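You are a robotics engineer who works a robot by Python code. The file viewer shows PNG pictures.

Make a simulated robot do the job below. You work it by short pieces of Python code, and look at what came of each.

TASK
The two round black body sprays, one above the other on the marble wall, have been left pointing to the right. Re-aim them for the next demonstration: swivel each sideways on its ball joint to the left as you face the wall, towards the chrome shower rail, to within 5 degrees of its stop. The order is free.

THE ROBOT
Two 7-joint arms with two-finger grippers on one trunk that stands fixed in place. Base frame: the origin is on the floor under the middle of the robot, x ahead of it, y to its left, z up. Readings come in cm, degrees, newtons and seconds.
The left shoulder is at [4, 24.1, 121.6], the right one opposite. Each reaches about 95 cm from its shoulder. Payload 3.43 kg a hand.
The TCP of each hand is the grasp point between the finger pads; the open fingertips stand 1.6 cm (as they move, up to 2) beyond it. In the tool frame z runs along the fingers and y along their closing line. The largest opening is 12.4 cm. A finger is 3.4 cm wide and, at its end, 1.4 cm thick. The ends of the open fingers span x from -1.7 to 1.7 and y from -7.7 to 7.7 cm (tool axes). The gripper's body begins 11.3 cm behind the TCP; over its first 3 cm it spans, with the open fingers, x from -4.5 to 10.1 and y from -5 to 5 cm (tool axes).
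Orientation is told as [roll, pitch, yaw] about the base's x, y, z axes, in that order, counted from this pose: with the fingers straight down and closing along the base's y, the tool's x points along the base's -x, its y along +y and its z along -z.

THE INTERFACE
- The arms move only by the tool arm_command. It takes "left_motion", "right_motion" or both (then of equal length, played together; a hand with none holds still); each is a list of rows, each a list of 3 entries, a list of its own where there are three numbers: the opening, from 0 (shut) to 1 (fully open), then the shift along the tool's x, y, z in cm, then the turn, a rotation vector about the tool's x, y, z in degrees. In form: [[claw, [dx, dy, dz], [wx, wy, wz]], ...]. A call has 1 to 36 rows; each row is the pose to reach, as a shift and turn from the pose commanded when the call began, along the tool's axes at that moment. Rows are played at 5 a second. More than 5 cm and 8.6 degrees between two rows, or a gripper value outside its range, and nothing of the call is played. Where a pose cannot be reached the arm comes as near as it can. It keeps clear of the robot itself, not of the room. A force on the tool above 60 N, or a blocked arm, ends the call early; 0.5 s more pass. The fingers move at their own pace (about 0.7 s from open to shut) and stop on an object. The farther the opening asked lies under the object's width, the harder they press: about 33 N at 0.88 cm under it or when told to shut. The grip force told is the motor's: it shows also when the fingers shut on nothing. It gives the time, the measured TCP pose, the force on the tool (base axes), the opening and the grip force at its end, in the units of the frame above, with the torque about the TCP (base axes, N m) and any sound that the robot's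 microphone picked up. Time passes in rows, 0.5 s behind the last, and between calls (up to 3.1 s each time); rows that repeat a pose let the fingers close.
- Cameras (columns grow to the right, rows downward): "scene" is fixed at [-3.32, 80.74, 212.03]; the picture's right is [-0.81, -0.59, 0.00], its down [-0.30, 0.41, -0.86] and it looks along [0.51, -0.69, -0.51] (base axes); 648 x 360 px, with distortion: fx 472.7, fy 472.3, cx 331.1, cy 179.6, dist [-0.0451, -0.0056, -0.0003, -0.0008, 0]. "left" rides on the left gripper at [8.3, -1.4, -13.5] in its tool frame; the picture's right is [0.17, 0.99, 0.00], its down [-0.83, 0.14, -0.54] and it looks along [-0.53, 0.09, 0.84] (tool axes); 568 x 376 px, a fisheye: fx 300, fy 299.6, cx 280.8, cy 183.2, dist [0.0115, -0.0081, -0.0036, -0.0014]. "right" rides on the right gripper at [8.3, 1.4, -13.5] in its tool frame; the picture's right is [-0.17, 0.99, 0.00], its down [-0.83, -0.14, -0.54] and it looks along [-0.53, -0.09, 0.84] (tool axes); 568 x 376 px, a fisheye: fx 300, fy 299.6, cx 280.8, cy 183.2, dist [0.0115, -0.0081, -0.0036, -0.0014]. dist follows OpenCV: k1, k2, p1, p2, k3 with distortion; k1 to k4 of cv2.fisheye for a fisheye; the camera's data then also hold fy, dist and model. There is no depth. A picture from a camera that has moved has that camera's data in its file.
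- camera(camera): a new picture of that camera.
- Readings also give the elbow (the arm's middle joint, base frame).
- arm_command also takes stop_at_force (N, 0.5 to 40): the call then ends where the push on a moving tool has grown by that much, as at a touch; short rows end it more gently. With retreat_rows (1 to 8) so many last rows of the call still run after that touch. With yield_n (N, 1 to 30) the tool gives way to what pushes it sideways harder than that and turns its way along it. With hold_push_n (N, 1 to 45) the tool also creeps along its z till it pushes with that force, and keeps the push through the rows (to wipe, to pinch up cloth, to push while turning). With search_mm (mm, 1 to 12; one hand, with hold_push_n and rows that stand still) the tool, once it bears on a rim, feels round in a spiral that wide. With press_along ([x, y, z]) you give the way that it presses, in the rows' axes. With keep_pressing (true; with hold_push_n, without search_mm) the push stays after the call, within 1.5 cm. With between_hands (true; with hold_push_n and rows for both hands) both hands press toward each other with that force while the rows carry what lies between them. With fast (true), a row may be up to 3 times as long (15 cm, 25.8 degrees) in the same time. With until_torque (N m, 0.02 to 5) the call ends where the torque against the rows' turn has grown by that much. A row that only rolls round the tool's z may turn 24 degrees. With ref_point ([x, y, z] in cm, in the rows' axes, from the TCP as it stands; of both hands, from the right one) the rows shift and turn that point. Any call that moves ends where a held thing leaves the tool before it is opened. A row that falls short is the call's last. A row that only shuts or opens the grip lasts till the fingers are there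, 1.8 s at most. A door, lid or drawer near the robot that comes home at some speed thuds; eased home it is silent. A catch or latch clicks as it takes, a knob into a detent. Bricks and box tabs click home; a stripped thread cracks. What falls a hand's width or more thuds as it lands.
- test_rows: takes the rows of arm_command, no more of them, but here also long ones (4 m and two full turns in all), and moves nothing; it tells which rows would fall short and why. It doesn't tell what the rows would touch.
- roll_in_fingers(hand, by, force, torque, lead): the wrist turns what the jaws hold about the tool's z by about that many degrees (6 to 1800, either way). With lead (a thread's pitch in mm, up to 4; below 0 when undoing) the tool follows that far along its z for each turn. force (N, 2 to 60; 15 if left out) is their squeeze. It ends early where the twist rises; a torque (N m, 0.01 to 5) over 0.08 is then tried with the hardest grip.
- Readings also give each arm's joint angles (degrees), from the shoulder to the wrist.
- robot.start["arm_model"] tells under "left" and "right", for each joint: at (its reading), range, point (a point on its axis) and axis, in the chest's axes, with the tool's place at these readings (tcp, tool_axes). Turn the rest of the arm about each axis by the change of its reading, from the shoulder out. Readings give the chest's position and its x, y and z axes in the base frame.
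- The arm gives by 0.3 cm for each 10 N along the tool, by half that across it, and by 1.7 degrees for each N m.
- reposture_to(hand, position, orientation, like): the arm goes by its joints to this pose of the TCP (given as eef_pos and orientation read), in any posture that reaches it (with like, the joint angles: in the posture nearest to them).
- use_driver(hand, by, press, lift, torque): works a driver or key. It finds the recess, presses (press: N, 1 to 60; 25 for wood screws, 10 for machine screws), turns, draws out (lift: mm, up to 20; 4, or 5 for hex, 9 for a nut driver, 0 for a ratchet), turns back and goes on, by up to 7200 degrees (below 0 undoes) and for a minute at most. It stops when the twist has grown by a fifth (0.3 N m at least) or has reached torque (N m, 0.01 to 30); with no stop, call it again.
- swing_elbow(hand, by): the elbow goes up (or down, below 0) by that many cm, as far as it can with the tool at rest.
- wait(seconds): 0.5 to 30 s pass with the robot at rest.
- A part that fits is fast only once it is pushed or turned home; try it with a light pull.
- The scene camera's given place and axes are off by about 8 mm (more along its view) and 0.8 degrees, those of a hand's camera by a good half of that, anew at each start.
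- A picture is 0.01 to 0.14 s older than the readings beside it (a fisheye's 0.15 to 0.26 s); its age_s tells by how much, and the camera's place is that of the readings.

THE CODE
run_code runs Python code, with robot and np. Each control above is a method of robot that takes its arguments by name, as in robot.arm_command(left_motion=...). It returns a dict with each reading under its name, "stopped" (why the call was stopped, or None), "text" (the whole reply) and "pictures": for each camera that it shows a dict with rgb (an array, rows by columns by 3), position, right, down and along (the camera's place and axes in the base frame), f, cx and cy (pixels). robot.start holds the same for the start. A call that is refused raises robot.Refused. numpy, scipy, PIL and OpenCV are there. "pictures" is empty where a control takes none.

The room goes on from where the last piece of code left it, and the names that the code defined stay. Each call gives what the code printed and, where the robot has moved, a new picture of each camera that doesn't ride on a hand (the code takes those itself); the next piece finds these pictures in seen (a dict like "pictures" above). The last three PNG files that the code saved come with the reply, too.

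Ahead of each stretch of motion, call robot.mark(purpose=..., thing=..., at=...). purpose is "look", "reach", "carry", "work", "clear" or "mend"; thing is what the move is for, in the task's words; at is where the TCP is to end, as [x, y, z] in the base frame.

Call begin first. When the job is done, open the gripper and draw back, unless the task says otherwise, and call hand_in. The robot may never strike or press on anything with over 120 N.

Request:
begin()

```text
The code runs in /workdir/runs/start0.
clock: 0.0
left_eef_pos: [32.35, 24.21, 145.26]
left_orientation: [0.0, 0.0, -0.1]
left_wrist_force: [0.3, 1.2, -0.7]
left_ft_torque: [-0.02, -0.02, 0.01]
left_width: 12.38
left_grasp_force: 0.1
left_joint angles: [-6.7, 146.7, 51.3, 84.9, -94.0, 154.2, 156.1]
left_elbow: [9.62, 42.13, 152.82]
right_eef_pos: [42.36, -14.23, 131.05]
right_orientation: [0.1, 0.0, -0.1]
right_wrist_force: [-0.3, -0.9, 0.1]
right_ft_torque: [-0.01, 0.0, -0.03]
right_width: 12.4
right_grasp_force: 0.0
right_joint angles: [138.5, 33.1, -99.9, 94.2, -95.8, 130.9, -164.7]
right_elbow: [25.9, -41.69, 145.46]
chest position: [0.1, -0.01, 121.54]
chest axes: [[1.0, 0.0, 0.0], [0.0, 1.0, 0.0], [0.0, 0.0, 1.0]]
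at 0 s; pictures: scene
```

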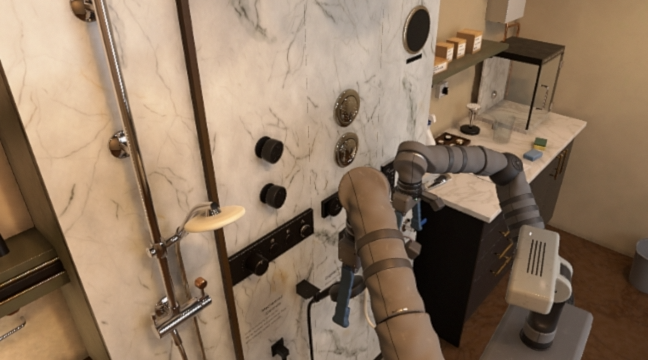

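```python
from PIL import Image
import cv2
print(robot.start.keys())
print(robot.start['arm_model'])
P={}
for c in ['scene','left','right']:
    r=robot.camera(camera=c)
    p=r['pictures'][c]; P[c]=p
    print(c,{k:v for k,v in p.items() if k!='rgb'})
    im=Image.fromarray(p['rgb']); im=im.resize((im.width*2,im.height*2),Image.LANCZOS); im.save(c+'.png')
```

```text
dict_keys(['stopped', 'text', 'clock', 'left_eef_pos', 'left_orientation', 'left_wrist_force', 'left_ft_torque', 'left_width', 'left_grasp_force', 'left_joint angles', 'left_elbow', 'right_eef_pos', 'right_orientation', 'right_wrist_force', 'right_ft_torque', 'right_width', 'right_grasp_force', 'right_joint angles', 'right_elbow', 'chest position', 'chest axes', 'pictures', 'arm_model'])
{'left': {'at': [-6.75, 146.67, 51.3, 84.86, -94.0, 154.24, 156.11], 'range': [[-66.0, 170.0], [-23.0, 147.0], [-147.0, 147.0], [2.0, 144.0], [-164.0, 164.0], [-164.0, 164.0], [-172.0, 172.0]], 'point': [[4.0, 16.84, 0.0], [4.0, 24.13, 0.0], [5.08, 30.16, 9.12], [9.69, 42.21, 31.49], [17.02, 37.71, 38.5], [32.35, 24.13, 48.13], [32.35, 24.13, 42.63]], 'axis': [[0.0, -1.0, 0.0], [0.9931, 0.0, -0.1175], [-0.0982, -0.5494, -0.8298], [0.7347, 0.5224, -0.4328], [-0.6774, 0.6002, -0.4253], [-0.3506, 0.7919, 0.5], [0.0, 0.0002, 1.0]], 'slides': [False, False, False, False, False, False, False], 'tcp': [32.35, 24.13, 23.63], 'tool_axes': [[-1.0, 0.0, 0.0], [0.0, 1.0, -0.0002], [0.0, -0.0002, -1.0]]}, 'right': {'at': [138.46, 33.12, -99.87, 94.17, -95.79, 130.91, -164.68], 'range': [[-66.0, 170.0], [-23.0, 147.0], [-147.0, 147.0], [2.0, 144.0], [-164.0, 164.0], [-164.0, 164.0], [-172.0, 172.0]], 'point': [[4.0, -16.83, 0.0], [4.0, -24.12, 0.0], [10.1, -30.13, 6.89], [25.86, -41.56, 23.86], [32.42, -33.89, 28.47], [42.46, -14.37, 33.96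], [42.46, -14.36, 28.46]], 'axis': [[0.0, -1.0, 0.0], [0.7485, 0.0, -0.6631], [0.5554, -0.5464, 0.6269], [-0.6753, 0.1436, 0.7234], [0.4436, 0.8627, 0.2429], [-0.2267, 0.8367, -0.4985], [0.0004, 0.0021, -1.0]], 'slides': [False, False, False, False, False, False, False], 'tcp': [42.47, -14.32, 9.46], 'tool_axes': [[-1.0, 0.0022, -0.0004], [0.0022, 1.0, 0.0021], [0.0004, 0.0021, -1.0]]}}
scene {'position': array([ -3.32,  80.74, 212.03]), 'right': array([-0.805 , -0.5933,  0.    ]), 'down': array([-0.3039,  0.4123, -0.8589]), 'along': array([ 0.5096, -0.6914, -0.5122]), 'f': 472.7, 'cx': 331.1, 'cy': 179.6, 'fy': 472.3, 'dist': array([-0.0451, -0.0056, -0.0003, -0.0008,  0.    ]), 'model': 'radial', 'age_s': 0.065}
left {'position': array([ 24.02,  22.75, 158.79]), 'right': array([-0.1658,  0.9862, -0.001 ]), 'down': array([0.8311, 0.1402, 0.5381]), 'along': array([ 0.5308,  0.0884, -0.8429]), 'f': 300.0, 'cx': 280.8, 'cy': 183.2, 'fy': 299.6, 'dist': array([ 0.0115, -0.0081, -0.0036, -0.0014]), 'model': 'fisheye', 'age_s': 0.214}
right {'position': array([ 34.27, -12.89, 144.47]), 'right': array([0.1666, 0.986 , 0.0029]), 'down': array([ 0.8306, -0.1419,  0.5385]), 'along': array([ 0.5313, -0.0873, -0.8426]), 'f': 300.0, 'cx': 280.8, 'cy': 183.2, 'fy': 299.6, 'dist': array([ 0.0115, -0.0081, -0.0036, -0.0014]), 'model': 'fisheye', 'age_s': 0.215}
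at 0 s; pictures: scene.png, left.png, right.png
```

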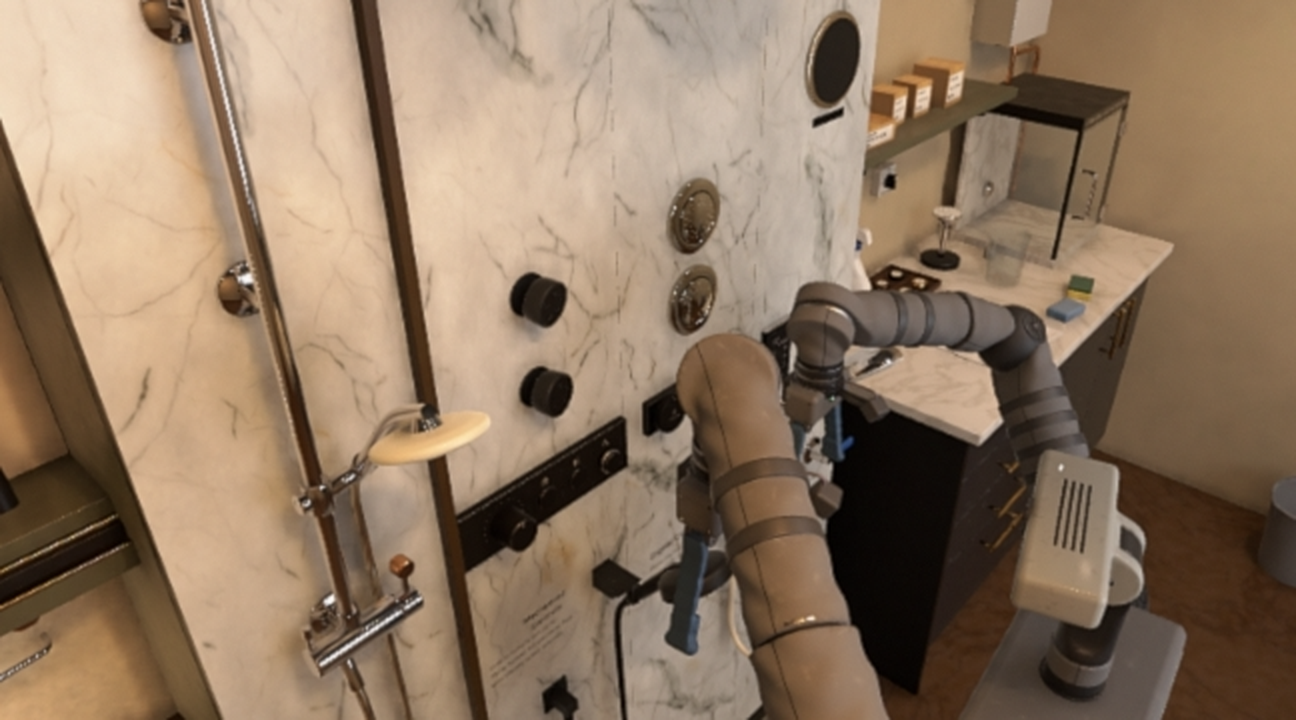

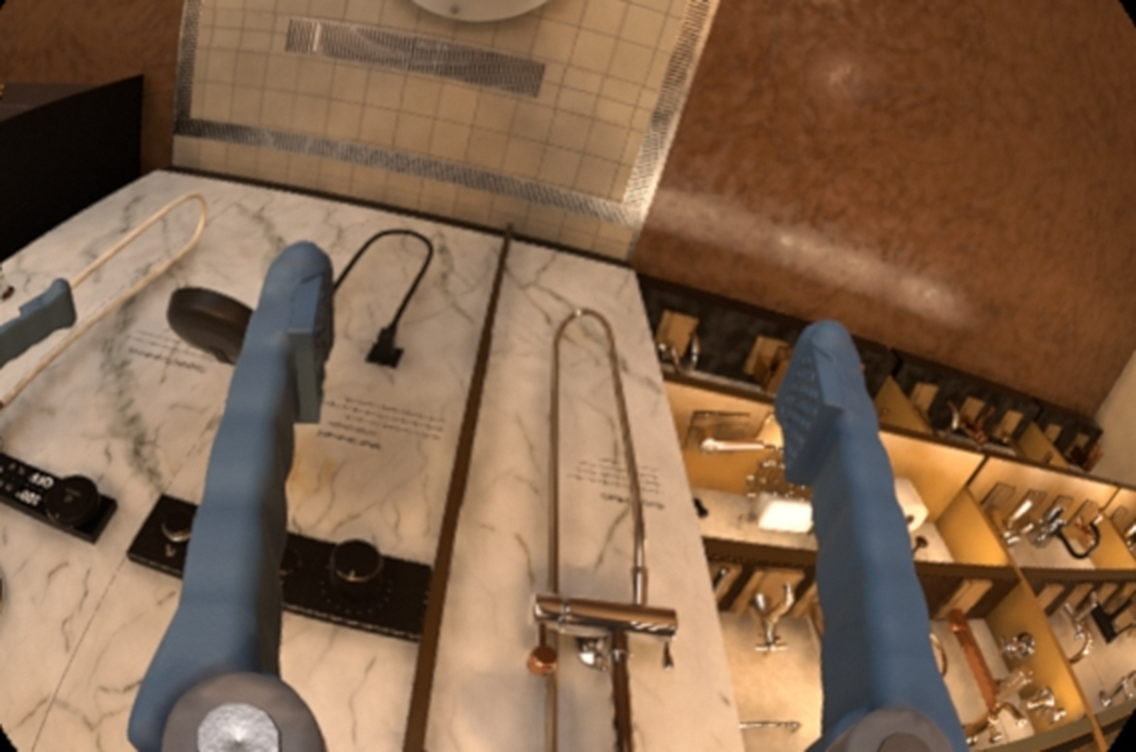

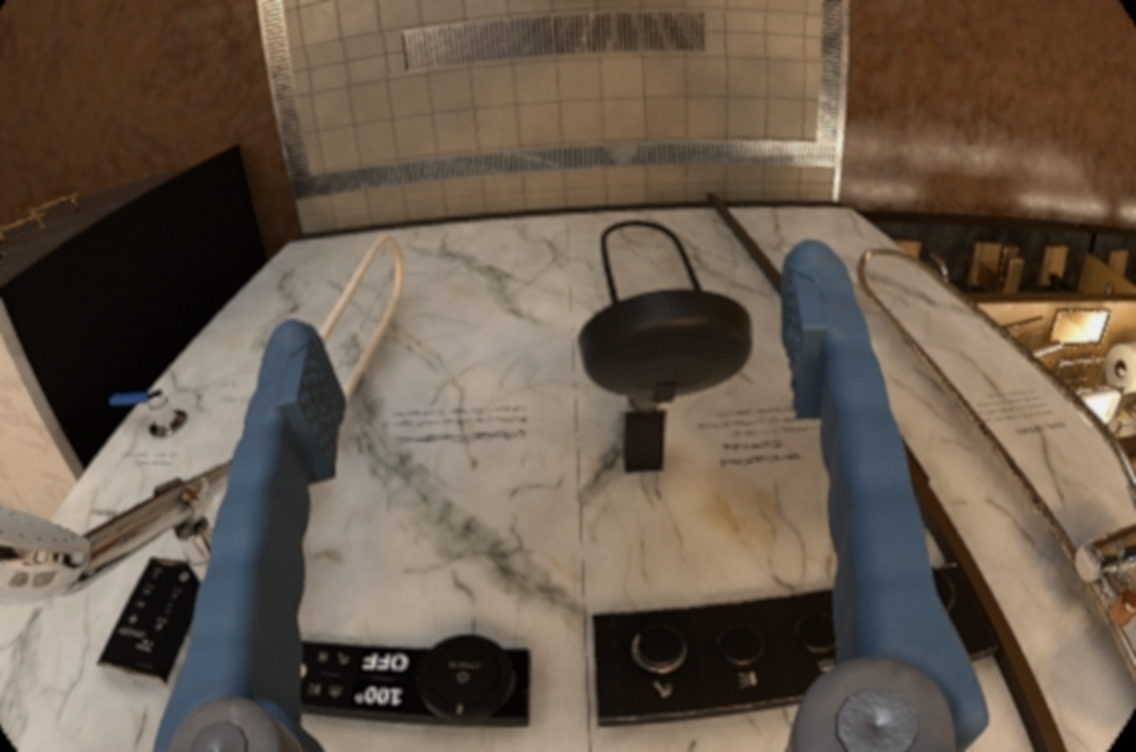

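```python
from scipy.spatial.transform import Rotation as Rot
np.set_printoptions(precision=2,suppress=True)
def KK(p): return np.array([[p['f'],0,p['cx']],[0,p['fy'],p['cy']],[0,0,1.]])
def RR(p): return np.array([p['right'],p['down'],p['along']]).T
def ray(p,u,v):
    pt=np.array([[[u,v]]],float)
    if p['model']=='fisheye': n=cv2.fisheye.undistortPoints(pt,KK(p),np.array(p['dist'],float))
    else: n=cv2.undistortPoints(pt,KK(p),np.array(p['dist'],float))
    d=RR(p)@np.array([*n.ravel(),1]); return np.array(p['position'],float),d/np.linalg.norm(d)
def proj(p,X):
    X=np.atleast_2d(np.array(X,float)); c=np.linalg.solve(RR(p),(X-p['position']).T).T
    c=np.ascontiguousarray(c).reshape(-1,1,3)
    if p['model']=='fisheye': o,_=cv2.fisheye.projectPoints(c,np.zeros(3),np.zeros(3),KK(p),np.array(p['dist'],float))
    else: o,_=cv2.projectPoints(c,np.zeros(3),np.zeros(3),KK(p),np.array(p['dist'],float))
    return o.reshape(-1,2)
def tri(rs):
    A=sum(np.eye(3)-np.outer(d,d) for o,d in rs); b=sum((np.eye(3)-np.outer(d,d))@o for o,d in rs)
    X=np.linalg.solve(A,b); return X,[float(np.linalg.norm(np.cross(X-o,d))) for o,d in rs]
def h(u): return (u+.5)/2-.5
def r2(c,u,v): return ray(P[c],h(u),h(v))
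print('bar top right',tri([r2('scene',624,417),r2('left',127,556),r2('right',598,725)]))
print('bar bottom right',tri([r2('scene',627,466),r2('left',162,494),r2('right',594,615)]))
print('bar2 top left',tri([r2('scene',644,402),r2('left',96,543),r2('right',529,725)]))
print('holder',tri([r2('scene',593,570),r2('right',663,471)]))
print('copper',tri([r2('scene',402,566),r2('left',542,660),r2('right',1127,606)]))
print('handshower',tri([r2('left',215,325),r2('right',665,340)]))
def crop(p,box,s,name,gam=1.0):
    a=(255*(p['rgb']/255.)**gam).astype(np.uint8)
    im=Image.fromarray(a).crop(box); im=im.resize((im.width*s,im.height*s),Image.BICUBIC); 
    if name: im.save(name)
    return im
crop(P['scene'],(230,120,320,220),10,'c.png',0.6)
for uv in [(546,302),(553,394),(528,295),(536,387)]:
    o,d=r2('scene',*uv)
    print(uv,[o+d*(x-o[0])/d[0] for x in (62,66,70,74)])
```

```text
bar top right (array([ 76.84, -17.24, 126.08]), [0.24391714424680297, 0.24731237711353507, 0.14315333113647977])
bar bottom right (array([ 76.39, -17.2 , 116.31]), [0.15914177443672747, 0.2030319670683811, 0.0694435328231458])
bar2 top left (array([ 76.93, -22.47, 125.79]), [0.2992068446181216, 0.36169921502245445, 0.10340552928749833])
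holder (array([78.04, -9.35, 98.02]), [0.1505373655996777, 0.1505373655996916])
copper (array([ 75.95,  29.12, 128.96]), [0.3121272528329567, 0.4388726322516057, 0.27450871009074906])
handshower (array([ 56.12,  -9.15, 108.77]), [0.27367187003569415, 0.27367187003569804])
(546, 302) [array([ 62.  ,  13.78, 164.18]), array([ 66.  ,   9.68, 161.25]), array([ 70.  ,   5.58, 158.32]), array([ 74.  ,   1.48, 155.39])]
(553, 394) [array([ 62.  ,  13.7 , 152.07]), array([ 66. ,   9.6, 148.4]), array([ 70.  ,   5.49, 144.73]), array([ 74.  ,   1.39, 141.06])]
(528, 295) [array([ 62.  ,  16.45, 166.14]), array([ 66.  ,  12.51, 163.33]), array([ 70.  ,   8.57, 160.52]), array([ 74.  ,   4.64, 157.7 ])]
(536, 387) [array([ 62.  ,  16.37, 154.4 ]), array([ 66.  ,  12.43, 150.88]), array([ 70.  ,   8.48, 147.35]), array([ 74.  ,   4.54, 143.82])]
at 0 s; pictures: c.png
```

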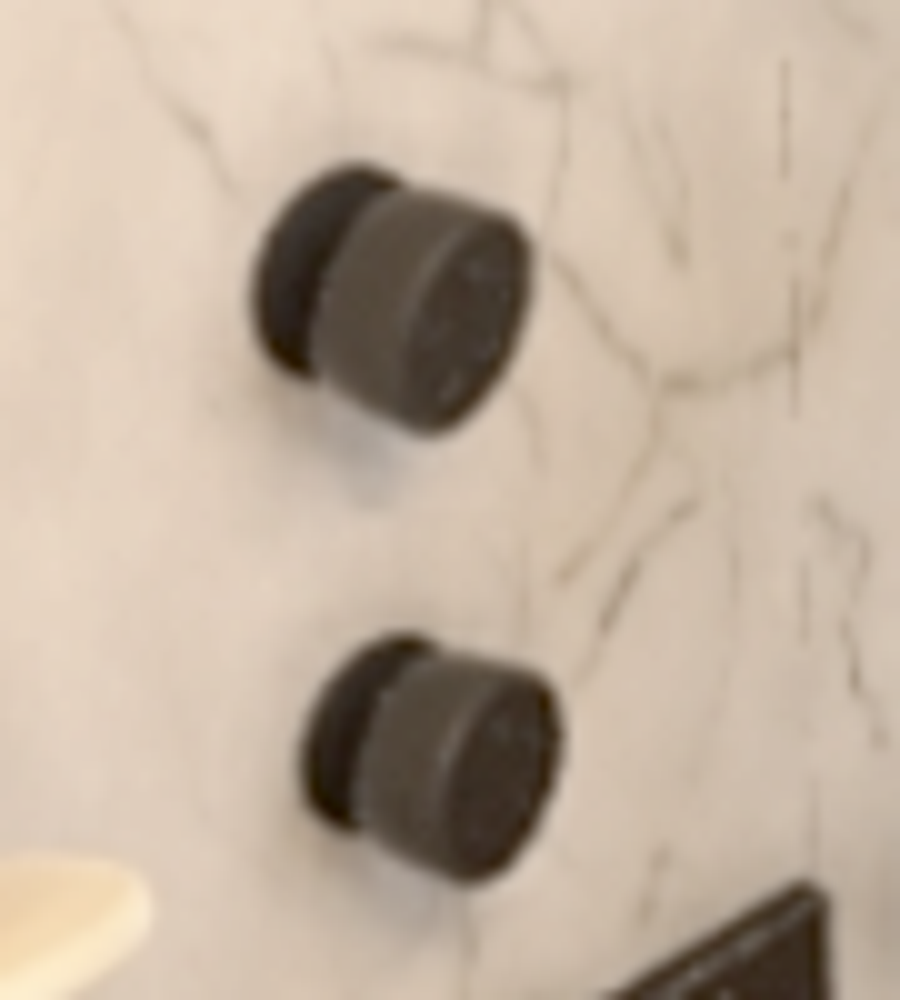

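```python
def onz(r,z): o,d=r; return o+d*(z-o[2])/d[2]
for c,pts in [('left',[(160,170),(330,197),(505,235),(635,268)]),('right',[(295,240),(560,213),(715,206),(850,207)])]:
    Q=np.array([onz(r2(c,*q),2) for q in pts]); print(Q, np.degrees(np.arctan(np.polyfit(Q[:,1],Q[:,0],1)[0])))
for c,pts in [('left',[(127,556),(418,642)]),('right',[(598,725),(800,700),(995,655)]),('scene',[(624,417),(458,516)])]:
    Q=np.array([onz(r2(c,*q),126) for q in pts]); print(Q, np.degrees(np.arctan(np.polyfit(Q[:,1],Q[:,0],1)[0])))
print(tri([r2('scene',521,533),r2('left',355,560)]))
```

```text
[[ 72.97 -93.13   2.  ]
 [ 77.75 -34.4    2.  ]
 [ 82.68  16.46   2.  ]
 [ 86.42  54.07   2.  ]] 5.228745682224523
[[ 72.47 -91.15   2.  ]
 [ 79.55 -20.65   2.  ]
 [ 83.37  18.04   2.  ]
 [ 87.5   55.49   2.  ]] 5.8241237079888
[[ 77.33 -17.34 126.  ]
 [ 80.99  16.97 126.  ]] 6.092613290604789
[[ 77.15 -17.41 126.  ]
 [ 78.23  -2.15 126.  ]
 [ 80.88  16.69 126.  ]] 6.319672946679913
[[ 76.58 -17.15 126.  ]
 [ 79.97  15.82 126.  ]] 5.871779683193759
(array([ 74.33,   9.6 , 121.42]), [0.03550098522039204, 0.03550098522039403])
at 0 s; pictures: none, as the robot has not moved
```

```python
def avgpic(c,n=6):
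    ps=[robot.camera(camera=c)['pictures'][c] for i in range(n)]
    p=dict(ps[-1]); p['rgb']=np.mean([q['rgb'].astype(float) for q in ps],0).round().astype(np.uint8); return p
S0=avgpic('scene',8)
crop(S0,(245,128,295,216),12,'c.png',0.5)
from scipy.optimize import least_squares
# outline points from the earlier crop (box 230,120, scale 10)
def cp(pts): return np.array([[230+(u+.5)/10-.5,120+(v+.5)/10-.5] for u,v in pts])
def axis(yaw,el=0): # pointing INTO the wall
    y,e=np.radians([yaw,el]); return np.array([np.cos(y)*np.cos(e),np.sin(y)*np.cos(e),np.sin(e)])
def circ(c,a,r,n=72):
    u=np.cross([0,0,1],a);u/=np.linalg.norm(u);v=np.cross(a,u);t=np.linspace(0,2*np.pi,n,endpoint=False)
    return c+r*(np.outer(np.cos(t),u)+np.outer(np.sin(t),v))
def sd(poly,pts):
    hull=poly[cv2.convexHull(poly.astype(np.float32),returnPoints=False).ravel()]
    e=np.roll(hull,-1,0)-hull; n=np.c_[e[:,1],-e[:,0]]; n/=np.linalg.norm(n,axis=1)[:,None]
    if ((hull.mean(0)-hull)*n).sum(1).mean()>0: n=-n
    return np.array([((q-hull)*n).sum(1).max() for q in np.array(pts,float)])
D={'up':dict(fl=cp([(400,180),(360,162),(310,183),(270,230),(252,290),(265,345),(300,377)]),
  sil=cp([(420,190),(470,202),(510,215),(530,260),(520,330),(480,400),(435,435),(380,415),(330,385),(313,330),(330,260),(370,205)]),
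  face=cp([(495,222),(528,260),(518,330),(480,398),(435,432),(405,385),(412,310),(450,250)])),
 'lo':dict(fl=cp([(435,645),(400,633),(350,660),(315,710),(302,765),(315,810),(345,830)]),
  sil=cp([(460,654),(510,662),(548,680),(563,730),(550,800),(515,860),(470,884),(420,868),(370,840),(355,790),(372,720),(410,670)]),
  face=cp([(528,675),(560,730),(548,800),(515,858),(470,881),(440,830),(450,760),(485,700)]))}
nW=axis(-6)
for k,z in (('up',154),('lo',139)):
    d=D[k]
    def f(x):
        y,z,yaw,el,rf,r,a,b=x
        W=np.array([79.8+.105*y,y,z]); piv=W-2.3*nW; A=axis(yaw,el)
        fl=np.r_[circ(W,nW,rf),circ(W-.7*nW,nW,rf)]
        return np.r_[sd(proj(S0,fl),d['fl']),sd(proj(S0,np.r_[circ(piv-a*A,A,r),circ(piv-b*A,A,r)]),d['sil']),sd(proj(S0,circ(piv-b*A,A,r-.1)),d['face'])]
    s=least_squares(f,[-1,z,14,0,3.2,3.1,.5,4.5]); print(k,s.x,np.abs(s.fun).mean())
o,d=r2('scene',432,438); print([o+d*(y-o[1])/d[1] for y in (30,33,36,39)])
print(tri([r2('scene',365,635),r2('left',605,615)]))
```

```text
up [ -0.87 153.92   7.83   6.77   3.01   3.06  -0.46   2.33] 0.18203316173561818
lo [ -1.06 139.06   8.    -0.17   2.96   3.13  -0.43   2.28] 0.15660743229355129
[array([ 64.2 ,  30.  , 154.19]), array([ 60.2 ,  33.  , 157.61]), array([ 56.21,  36.  , 161.03]), array([ 52.22,  39.  , 164.45])]
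(array([ 75.72,  36.06, 122.98]), [0.2813766045924548, 0.28137660459246616])
at 0 s; pictures: c.png
```

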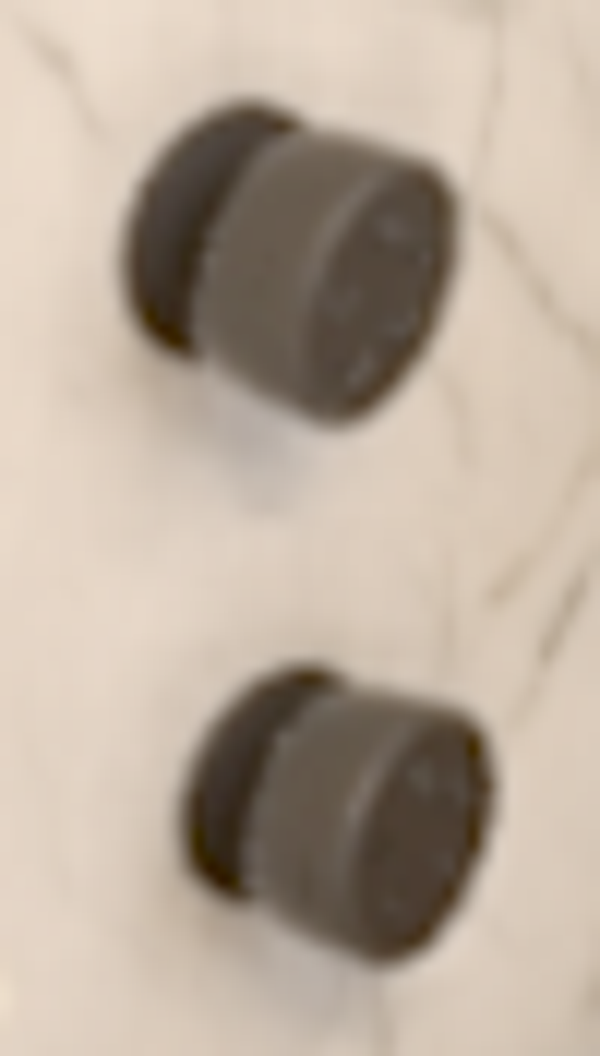

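```python
from scipy.spatial.transform import Slerp
R0=np.diag([-1.,1,-1])
def pose(r,hand): return np.array(r[hand+'_eef_pos'],float), Rot.from_euler('xyz',r[hand+'_orientation'],degrees=True).as_matrix()@R0
def toolR(yaw,el=0,roll=0):
    z=axis(yaw,el); y=np.cross([0,0,1],z); y/=np.linalg.norm(y); x=np.cross(y,z)
    return np.c_[x,y,z]@Rot.from_euler('z',roll,degrees=True).as_matrix()
def torows(p0,Rs0,path):
    return [[float(g),(Rs0.T@(p-p0)).tolist(),Rot.from_matrix(Rs0.T@R).as_rotvec(degrees=True).tolist()] for g,p,R in path]
def seg(p0,Ra,p1,Rb,n,g0=1,g1=None,ease=True):
    if g1 is None:g1=g0
    sl=Slerp([0,1],Rot.from_matrix([Ra,Rb])); out=[]
    for i in range(1,n+1):
        t=i/n; s=(0.5*t+0.5*(3*t*t-2*t**3)) if ease else t
        s=min(s,1); out.append((g0+(g1-g0)*s,p0+(p1-p0)*s,sl(s).as_matrix()))
    return out
AM=robot.start['arm_model']; CH=np.array(robot.start['chest position'])
def fk(hand,q):
    m=AM[hand]; R=np.eye(3); t=np.zeros(3); pts=[]
    for a,p,q0,qi in zip(m['axis'],m['point'],m['at'],q):
        a=np.array(a);p=np.array(p); pts.append(R@p+t+CH)
        Ri=Rot.from_rotvec(a/np.linalg.norm(a)*np.radians(qi-q0)).as_matrix()
        t=t+R@(p-Ri@p); R=R@Ri
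    return R@np.array(m['tcp'])+t+CH, R@np.array(m['tool_axes']).T, np.array(pts)
pU=np.array([77.4,-.6,153.9]); pL=np.array([77.4,-.8,139.1])
for hand in ['right','left']:
  p0,Ra=pose(robot.start,hand)
  for roll in [0,90,-90,179]:
    Rb=toolR(8,7,roll); pre=pU-12*Rb[:,2]
    path=seg(p0,Ra,pre,Rb,8,ease=False)+[(1,pU-1.3*Rb[:,2],Rb)]
    for yw in (0,-10,-20,-26,-31):
        R=toolR(yw,7,roll); path.append((1,pU-1.3*R[:,2],R))
    path.append((1,pU-7*R[:,2],R))
    R=toolR(8,0,roll); path.append((1,pL-7*R[:,2],R))
    for yw in (8,-10,-26,-31):
        R=toolR(yw,0,roll); path.append((1,pL-1.3*R[:,2],R))
    try:
        r=robot.test_rows(**{hand+'_motion':torows(p0,Ra,path)}); print(hand,roll,r['text'])
    except Exception as e: print(hand,roll,e)
```

```text
right 0 right hand would fall short: row 15 (row 15: the arm would meet the robot's body; short by 3.8 cm and 1.0 degrees; another posture of the arm reaches the last pose)
right 90 right hand would fall short: row 15 (row 15: the arm would meet the robot's body; short by 3.8 cm and 1.0 degrees; another posture of the arm reaches the last pose)
right -90 right hand would fall short: row 2, 3, 4, 5, 6, 7, 8, 9, 10, 11, 12, 13, 14, 15, 16, 19, 20 (row 2: joint 7 at its end (1 is at the shoulder); short by 4.3 cm and 16.0 degrees; another posture of the arm reaches the last pose)
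right 179 right hand would fall short: row 11, 15, 16, 18 (row 11: the arm is stretched; short by 0.2 cm and 277.0 degrees; another posture of the arm reaches the last pose)
left 0 left hand would fall short: row 2, 3, 4, 5, 6, 7, 8, 9, 10, 11, 12, 13, 14, 15, 16, 17, 18, 19, 20 (row 2: joint 2, 7 at its end (1 is at the shoulder); short by 0.5 cm and 1.0 degrees; another posture of the arm reaches the last pose)
left 90 left hand would fall short: row 1, 2, 3, 4, 5, 6, 7, 8, 9, 10, 11, 12, 13, 14, 15, 16, 17, 18, 19, 20 (row 1: joint 2, 6 at its end (1 is at the shoulder); short by 2.6 cm and 7.0 degrees; another posture of the arm reaches the last pose)
left -90 left hand would fall short: row 1, 2, 3, 4, 5, 6, 7, 8, 9, 10, 11, 12, 13, 14, 15, 16, 17, 18, 19, 20 (row 1: joint 6, 7 at its end (1 is at the shoulder); short by 1.1 cm and 3.0 degrees; another posture of the arm reaches the last pose)
left 179 left hand would fall short: row 1, 2, 3, 4, 5, 6, 7, 8, 9, 10, 11, 12, 13, 14, 15, 16, 17, 18, 19, 20 (row 1: joint 2, 6 at its end (1 is at the shoulder); short by 4.5 cm and 18.0 degrees; another posture of the arm reaches the last pose)
at 0 s; pictures: scene
```

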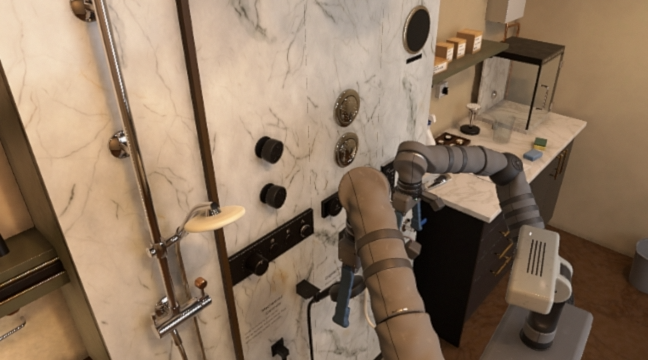

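```python
cur=list(pose(robot.start,'right')); 
def go(path,test=True,**kw):
    global cur,last
    rows=torows(cur[0],cur[1],path)
    if test:
        t=robot.test_rows(right_motion=rows)['text']
        if 'short' in t: print('TEST',t); return None
    r=robot.arm_command(right_motion=rows,**kw); last=r
    pm,Rm=pose(r,'right')
    if r['stopped'] or kw: cur=[pm,Rm]
    else: cur=[path[-1][1],path[-1][2]]
    z=Rm[:,2]
    print('stopped',r['stopped'],'pos',pm,'yaw %.1f el %.1f'%(np.degrees(np.arctan2(z[1],z[0])),np.degrees(np.arcsin(z[2]))),'roll %.1f'%np.degrees(np.arcsin(Rm[2,1])),'F',r['right_wrist_force'],'T',r['right_ft_torque'],'w',r['right_width'],r['right_grasp_force'],'q',r['right_joint angles'])
    return r
Rb=toolR(8,6); pre=pU-14*Rb[:,2]
robot.mark(purpose='reach',thing='upper black body spray',at=pre.tolist())
r=go(seg(cur[0],cur[1],pre,Rb,16))
print(r['text'])
H1=avgpic('right'); crop(H1,(0,0,568,376),2,'right.png',0.7)
```

```text
stopped None pos [ 63.79  -2.75 152.42] yaw 7.9 el 6.0 roll 0.0 F [0.6, -0.2, 0.0] T [0.0, 0.02, 0.03] w 12.4 0.1 q [137.3, 25.5, -101.0, 102.0, -163.8, 76.9, -111.3]
clock: 3.9
left_eef_pos: [32.35, 24.2, 145.26]
left_orientation: [0.0, 0.0, -0.1]
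left_wrist_force: [-0.6, 0.2, 0.5]
left_ft_torque: [-0.01, 0.02, -0.01]
left_width: 12.38
left_grasp_force: 0.2
left_joint angles: [-6.7, 146.7, 51.3, 84.9, -94.0, 154.2, 156.1]
left_elbow: [9.62, 42.13, 152.82]
right_eef_pos: [63.79, -2.75, 152.42]
right_orientation: [179.9, -84.0, -172.0]
right_wrist_force: [0.6, -0.2, 0.0]
right_ft_torque: [0.0, 0.02, 0.03]
right_width: 12.4
right_grasp_force: 0.1
right_joint angles: [137.3, 25.5, -101.0, 102.0, -163.8, 76.9, -111.3]
right_elbow: [27.77, -37.35, 146.39]
right joints allow a turn about the tool's z of: [280.0, -110.0]
chest position: [0.1, -0.01, 121.54]
chest axes: [[1.0, 0.0, 0.0], [0.0, 1.0, 0.0], [0.0, 0.0, 1.0]]
at 4 s; pictures: scene, right.png
```

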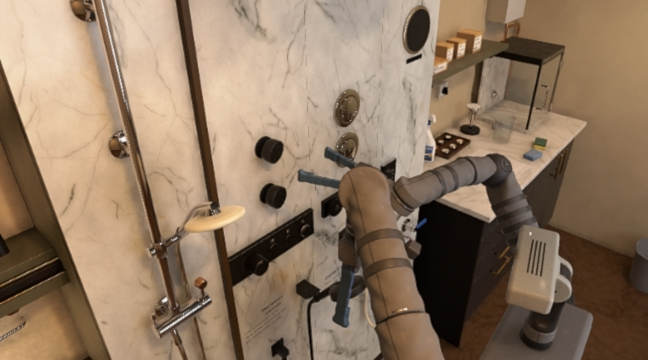

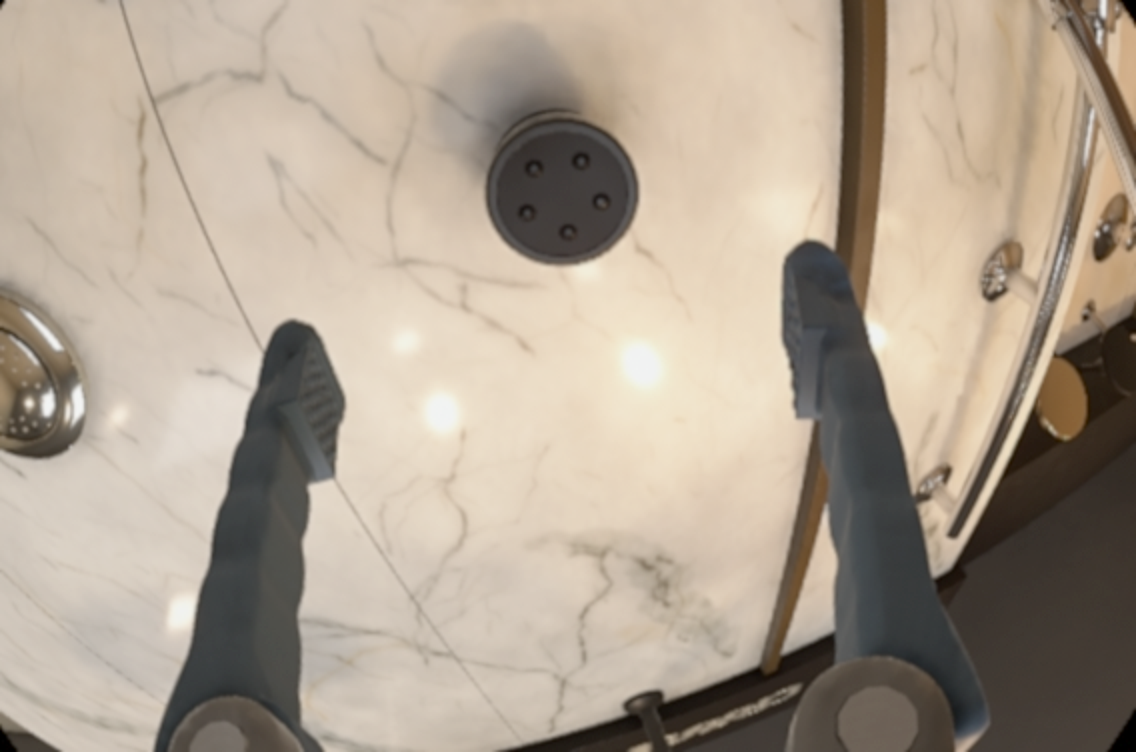

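```python
crop(H1,(230,45,330,145),10,'c.png',0.55)
S1=avgpic('scene',6)
crop(S1,(230,100,380,220),7,'c2.png',0.8)
print({k:v for k,v in H1.items() if k!='rgb'})
```

```text
{'position': array([ 50.94,  -3.16, 142.61]), 'right': array([-0.15,  0.97,  0.16]), 'down': array([-0.6 , -0.22,  0.77]), 'along': array([0.79, 0.02, 0.62]), 'f': 300.0, 'cx': 280.8, 'cy': 183.2, 'fy': 299.6, 'dist': array([ 0.01, -0.01, -0.  , -0.  ]), 'model': 'fisheye', 'age_s': 0.198}
at 4 s; pictures: c.png, c2.png
```

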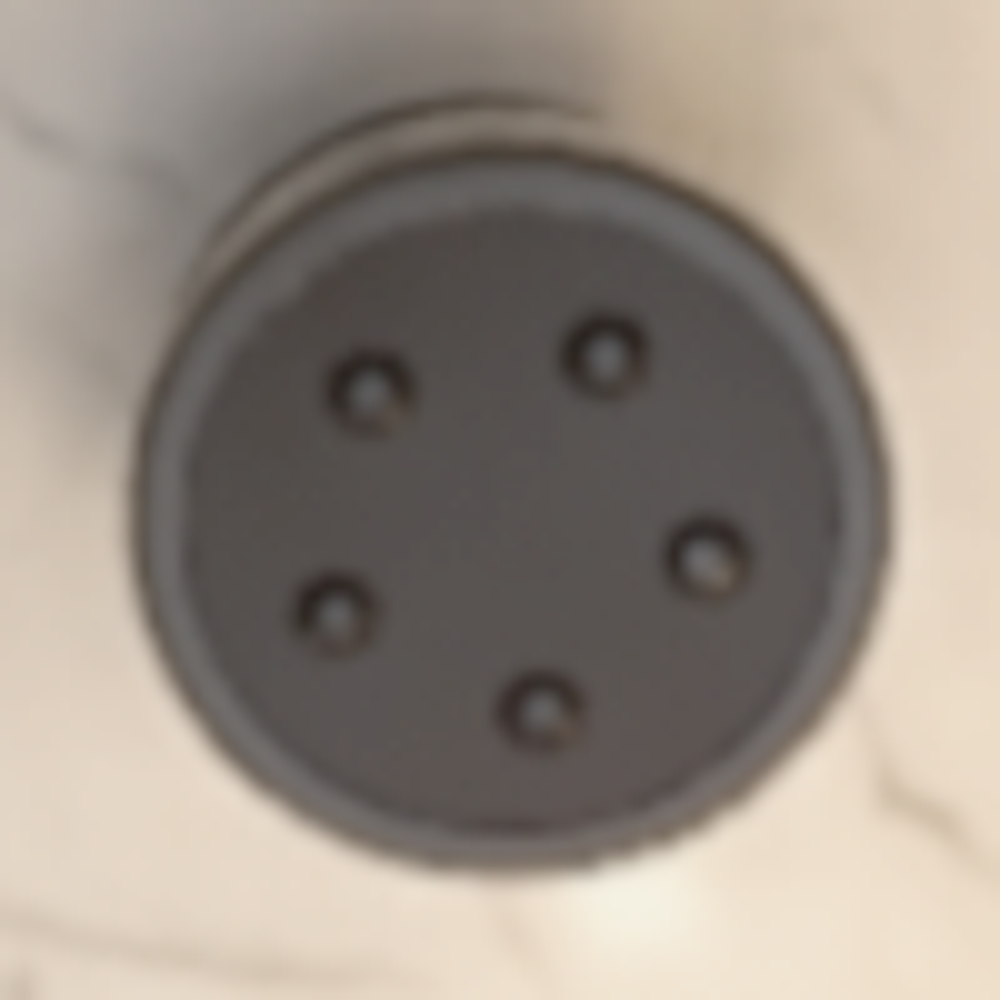

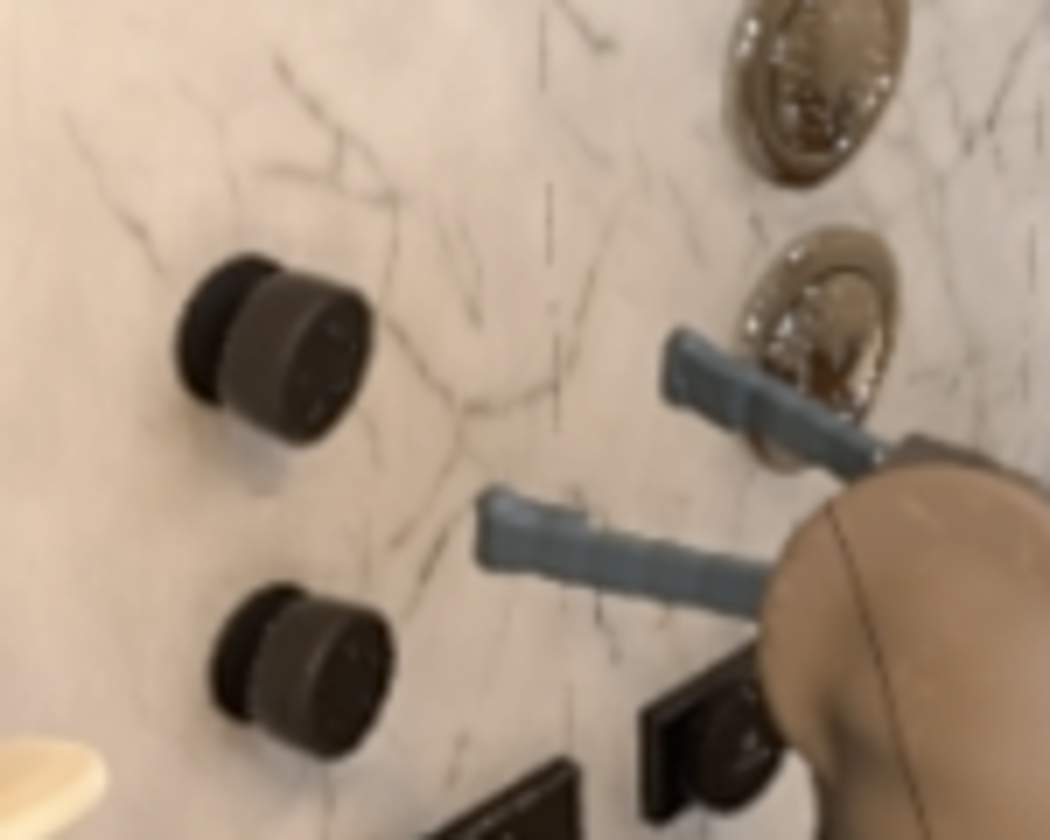

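```python
def cpx(pts,x0,y0,s): return np.array([[x0+(u+.5)/s-.5,y0+(v+.5)/s-.5] for u,v in pts])
for a,b in zip(cpx([(462,408),(398,203),(552,382),(278,62)],230,100,7),cpx([(262,77),(397,264),(157,101),(531,351)],0,0,2)):
    X,e=tri([ray(S1,*a),ray(H1,*b)]); print(X,e,'wall x0',X[0]-.105*X[1])
p,R=pose(last,'right')
for sy in (1,-1):
    pts=[p+R@np.array([sx*1.7,sy*6.9,1.6]) for sx in (-1,1)]
    print((proj(S1,pts)-[230,100]+.5)*7, (proj(H1,pts)+.5)*2)
sil1=cpx([(510,145),(350,178),(230,262),(155,385),(130,510),(160,660),(250,785),(370,858),(510,880),(650,855),(780,775),(865,655),(895,515),(865,370),(780,248),(650,168)],230,45,10)
fl1=cpx([(215,240),(290,160),(380,112),(480,92),(570,104)],230,45,10)
noz1=cpx([(370,392),(605,355),(707,558),(540,710),(333,613)],230,45,10)
inn1=cpx([(510,207),(300,295),(185,520),(275,750),(510,838),(740,745),(843,520),(745,300)],230,45,10)
def pent(c,a,r,ph):
    u=np.cross([0,0,1],a);u/=np.linalg.norm(u);v=np.cross(a,u);t=ph+np.arange(5)*2*np.pi/5
    return c+r*(np.outer(np.cos(t),u)+np.outer(np.sin(t),v))
d=D['up']
def f(x):
    wx,y,z,yaw,el,rf,r,a,b,hp,rn,ph,ri,du,dv=x
    W=np.array([wx,y,z]); piv=W-hp*nW; A=axis(yaw,el)
    fl=np.r_[circ(W,nW,rf),circ(W-.7*nW,nW,rf)]; hd=np.r_[circ(piv-a*A,A,r),circ(piv-b*A,A,r)]
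    o=np.array([du,dv])
    return np.r_[sd(proj(S0,fl)+o,d['fl']),sd(proj(S0,hd)+o,d['sil']),sd(proj(S0,circ(piv-b*A,A,r-.1))+o,d['face']),
      sd(proj(H1,hd),sil1),sd(proj(H1,fl),fl1),(proj(H1,pent(piv-(b+.15)*A,A,rn,ph))-noz1).ravel(),sd(proj(H1,circ(piv-(b+.1)*A,A,ri)),inn1),o*.1]
s=least_squares(f,[79.7,-.9,153.9,8,6,3,3.1,-.4,2.3,2.3,1.6,-2.4,2.7,0,0]); print(s.x,np.abs(s.fun).mean())
print(np.sqrt(np.diag(np.linalg.inv(s.jac.T@s.jac)))*.3)
```

```text
[ 79.86 -13.72 144.59] [0.33003834348386507, 0.3300383434838692] wall x0 81.29865290597138
[ 79.39  -9.98 155.92] [0.15747437250810759, 0.1574743725081141] wall x0 80.43851227428613
[ 79.55 -19.42 143.58] [0.33302905418991946, 0.3330290541899177] wall x0 81.58622362811411
[ 79.92  -4.23 163.8 ] [0.147152564435357, 0.14715256443538013] wall x0 80.36372823446722
[[455.84 491.27]
 [451.16 570.81]] [[792.25 346.37]
 [794.59 245.19]]
[[647.85 335.69]
 [640.76 411.05]] [[366.62 405.57]
 [330.82 315.81]]
[ 78.33  -0.99 152.54   6.9   11.17   3.18   3.14  -0.01   2.73   1.57
   1.62  -2.18   2.69  -3.91  -5.8 ] 0.3728838565164572
[0.2  0.03 0.07 0.44 0.36 0.04 0.03 0.14 0.13 0.17 0.02 0.01 0.02 0.58
 0.42]
at 4 s; pictures: none, as the robot has not moved
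```

```python
Rb=toolR(8,7); tgt=np.array([70.3,-1.9,153.0])
robot.mark(purpose='reach',thing='upper black body spray',at=tgt.tolist())
r=go(seg(cur[0],cur[1],tgt,Rb,5,1,0.75))
H2=avgpic('right'); crop(H2,(0,0,568,376),2,'right.png',0.7)
S2=avgpic('scene',6); r_2=r
crop(S2,(230,100,380,220),7,'c2.png',0.8)
crop(H2,(220,60,345,185),8,'c.png',0.55)
```

```text
stopped None pos [ 70.38  -2.12 152.92] yaw 7.8 el 7.0 roll -0.0 F [0.1, -0.1, 0.4] T [0.02, 0.0, 0.01] w 9.27 0.0 q [132.9, 20.8, -102.7, 89.0, -164.0, 67.3, -109.7]
at 6 s; pictures: scene, right.png, c2.png, c.png
```

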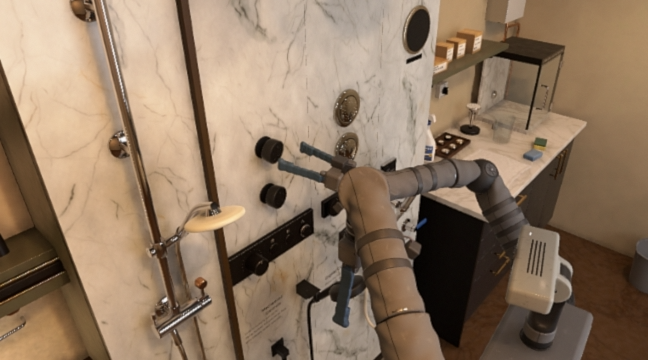

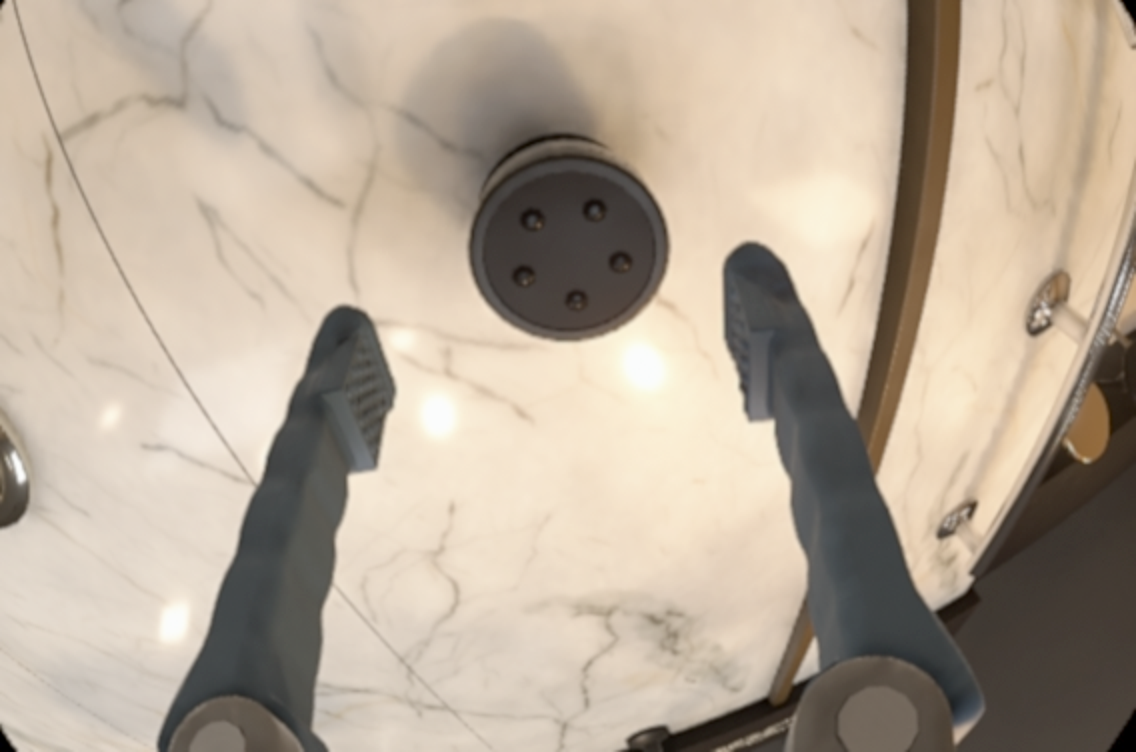

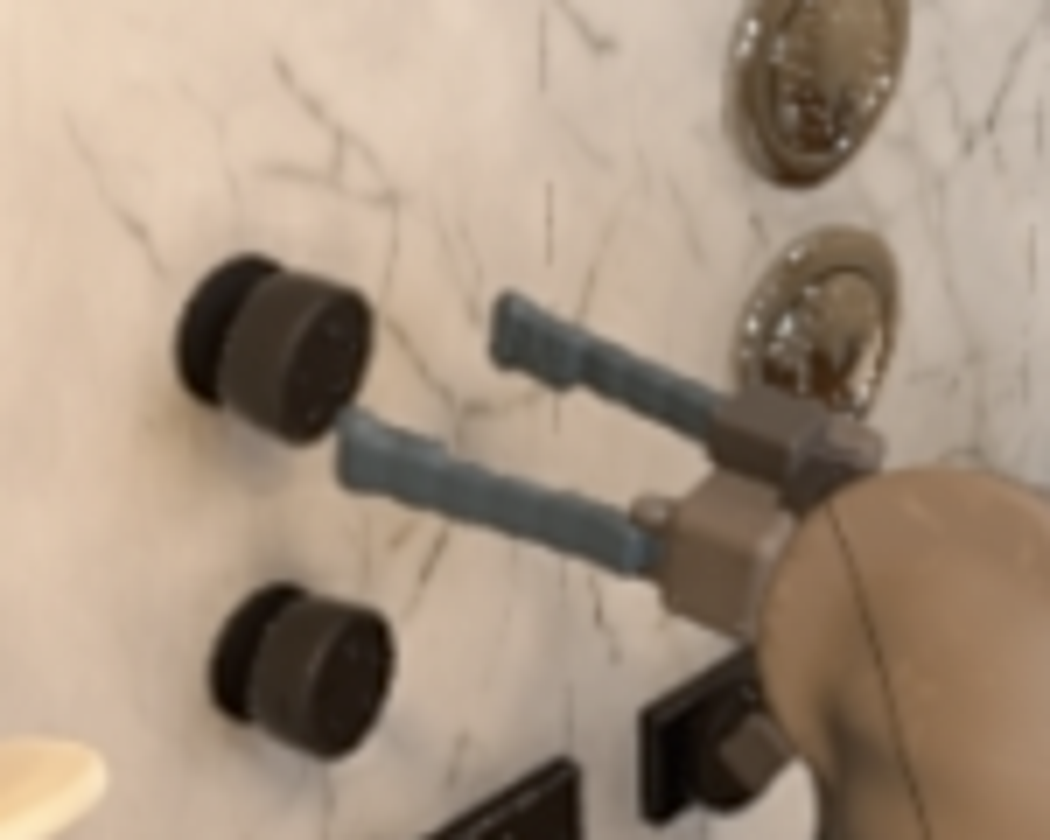

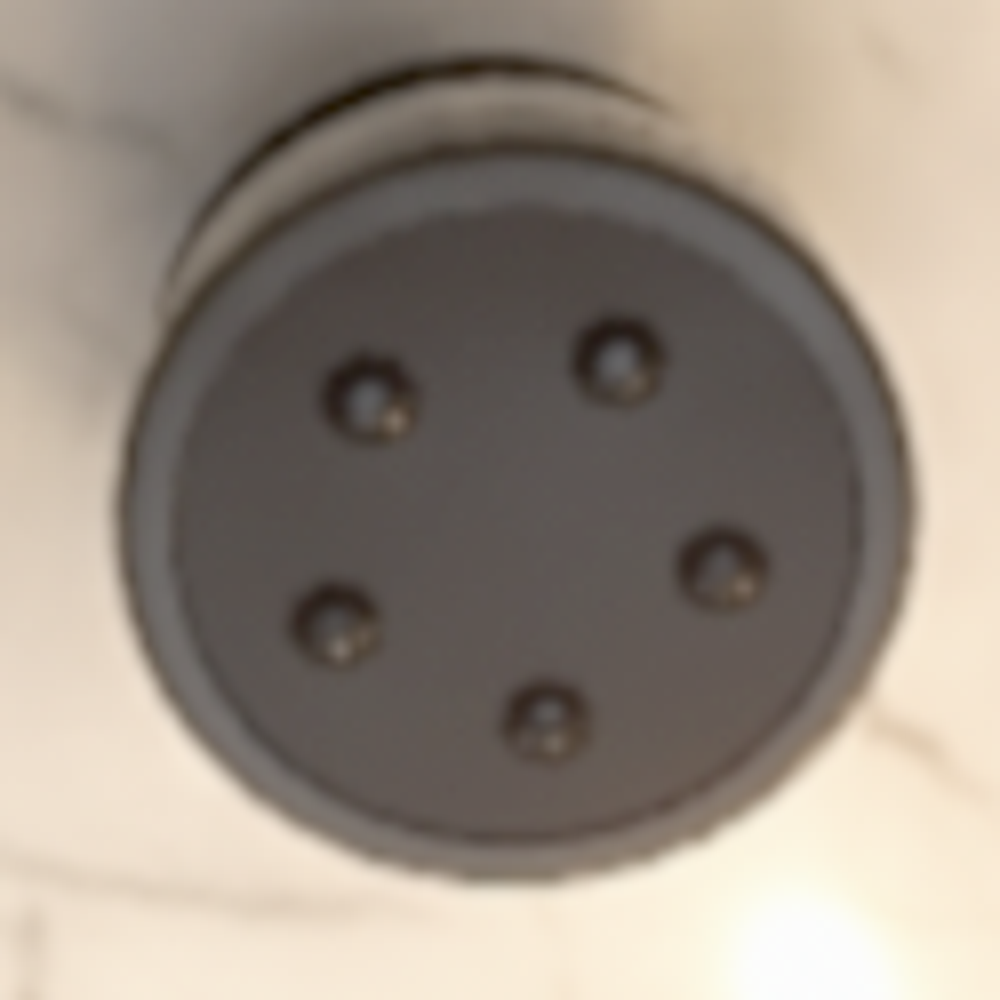

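```python
c2=lambda pts: cpx(pts,220,60,8)
sil2=c2([(510,142),(350,175),(215,270),(140,390),(112,520),(145,660),(240,785),(370,860),(510,887),(660,858),(790,778),(885,655),(920,515),(890,380),(800,255),(665,168)])
fl2=c2([(200,215),(270,135),(370,77),(490,53),(590,70),(655,98)])
back2=c2([(225,215),(300,138),(390,92),(490,77),(580,85)])
noz2=c2([(370,400),(618,362),(722,568),(546,722),(336,625)])
inn2=c2([(515,205),(290,290),(168,530),(270,755),(510,845),(750,748),(865,520),(755,295)])
def f(x):
    wx,y,z,yaw,el,rf,r,a,b,hp,rn,ph,ri,du,dv,hn=x
    W=np.array([wx,y,z]); piv=W-hp*nW; A=axis(yaw,el)
    fl=np.r_[circ(W,nW,rf),circ(W-.7*nW,nW,rf)]; fc=circ(piv-b*A,A,r); hd=np.r_[circ(piv-a*A,A,r),fc]
    o=np.array([du,dv]); nz=pent(piv-(b+hn)*A,A,rn,ph); ic=circ(piv-(b+.1)*A,A,ri)
    return np.r_[sd(proj(S0,fl)+o,d['fl']),sd(proj(S0,hd)+o,d['sil']),sd(proj(S0,circ(piv-b*A,A,r-.1))+o,d['face']),
      sd(proj(H1,fc),sil1),sd(proj(H1,fl),fl1),(proj(H1,nz)-noz1).ravel(),sd(proj(H1,ic),inn1),
      sd(proj(H2,fc),sil2),sd(proj(H2,fl),fl2),(proj(H2,nz)-noz2).ravel(),sd(proj(H2,ic),inn2),sd(proj(H2,hd),back2),o*.05]
s=least_squares(f,[79.7,-.9,153.9,8,6,3,3.1,-.4,2.3,2.3,1.6,-2.2,2.7,0,0,.15]); print(s.x,np.abs(s.fun).mean())
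print(np.sqrt(np.diag(np.linalg.inv(s.jac.T@s.jac)))*.3)
x=s.x; W=x[:3]; piv=W-x[9]*nW; A=axis(x[3],x[4]); print('piv',piv,'face',piv-x[8]*A)
for a,b in zip(cpx([(262,77),(157,101),(531,351),(384,163),(197,372)],0,0,2),cpx([(184,103),(62,138),(530,420),(343,205),(143,447)],0,0,2)):
    X,e=tri([ray(H1,*a),ray(H2,*b)]); print(X,e,'wall x0',X[0]-.105*X[1])
p,R=pose(r_2,'right')
im=np.array(crop(H2,(140,100,440,260),4,None,0.6))
for sy in (1,-1):
    pts=[p+R@np.array([sx*1.7,sy*9.27/2,zz]) for sx,zz in ((-1,1.7),(1,1.7),(1,-1.7),(-1,-1.7))]
    cv2.polylines(im,[((proj(H2,pts)-[140,100]+.5)*4).astype(np.int32)],True,(255,0,0),1)
Image.fromarray(im).save('c.png')
```

```text
[ 79.14  -0.96 152.65   6.42   6.8    3.08   3.24   0.43   3.     1.38
   1.67  -2.18   2.77  -1.94  -4.47   0.01] 0.439254318342127
[0.08 0.02 0.03 0.33 0.27 0.02 0.01 0.11 0.1  0.11 0.01 0.   0.01 0.19
 0.16 0.02]
piv [ 77.77  -0.81 152.65] face [ 74.81  -1.15 152.3 ]
[ 78.49 -12.97 144.37] [0.08352645371666649, 0.08352645371666656] wall x0 79.84791587416605
[ 77.8  -18.13 143.4 ] [0.058183568979349475, 0.058183568979337734] wall x0 79.70257978139594
[ 79.13  -4.13 163.09] [0.03404388596642959, 0.03404388596642839] wall x0 79.5618818947896
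[ 78.83  -8.72 150.19] [0.037904848364197524, 0.03790484836423586] wall x0 79.74239454197757
[ 77.51 -22.96 157.96] [0.03887854192602778, 0.03887854192601568] wall x0 79.9188387209285
at 6 s; pictures: c.png
```

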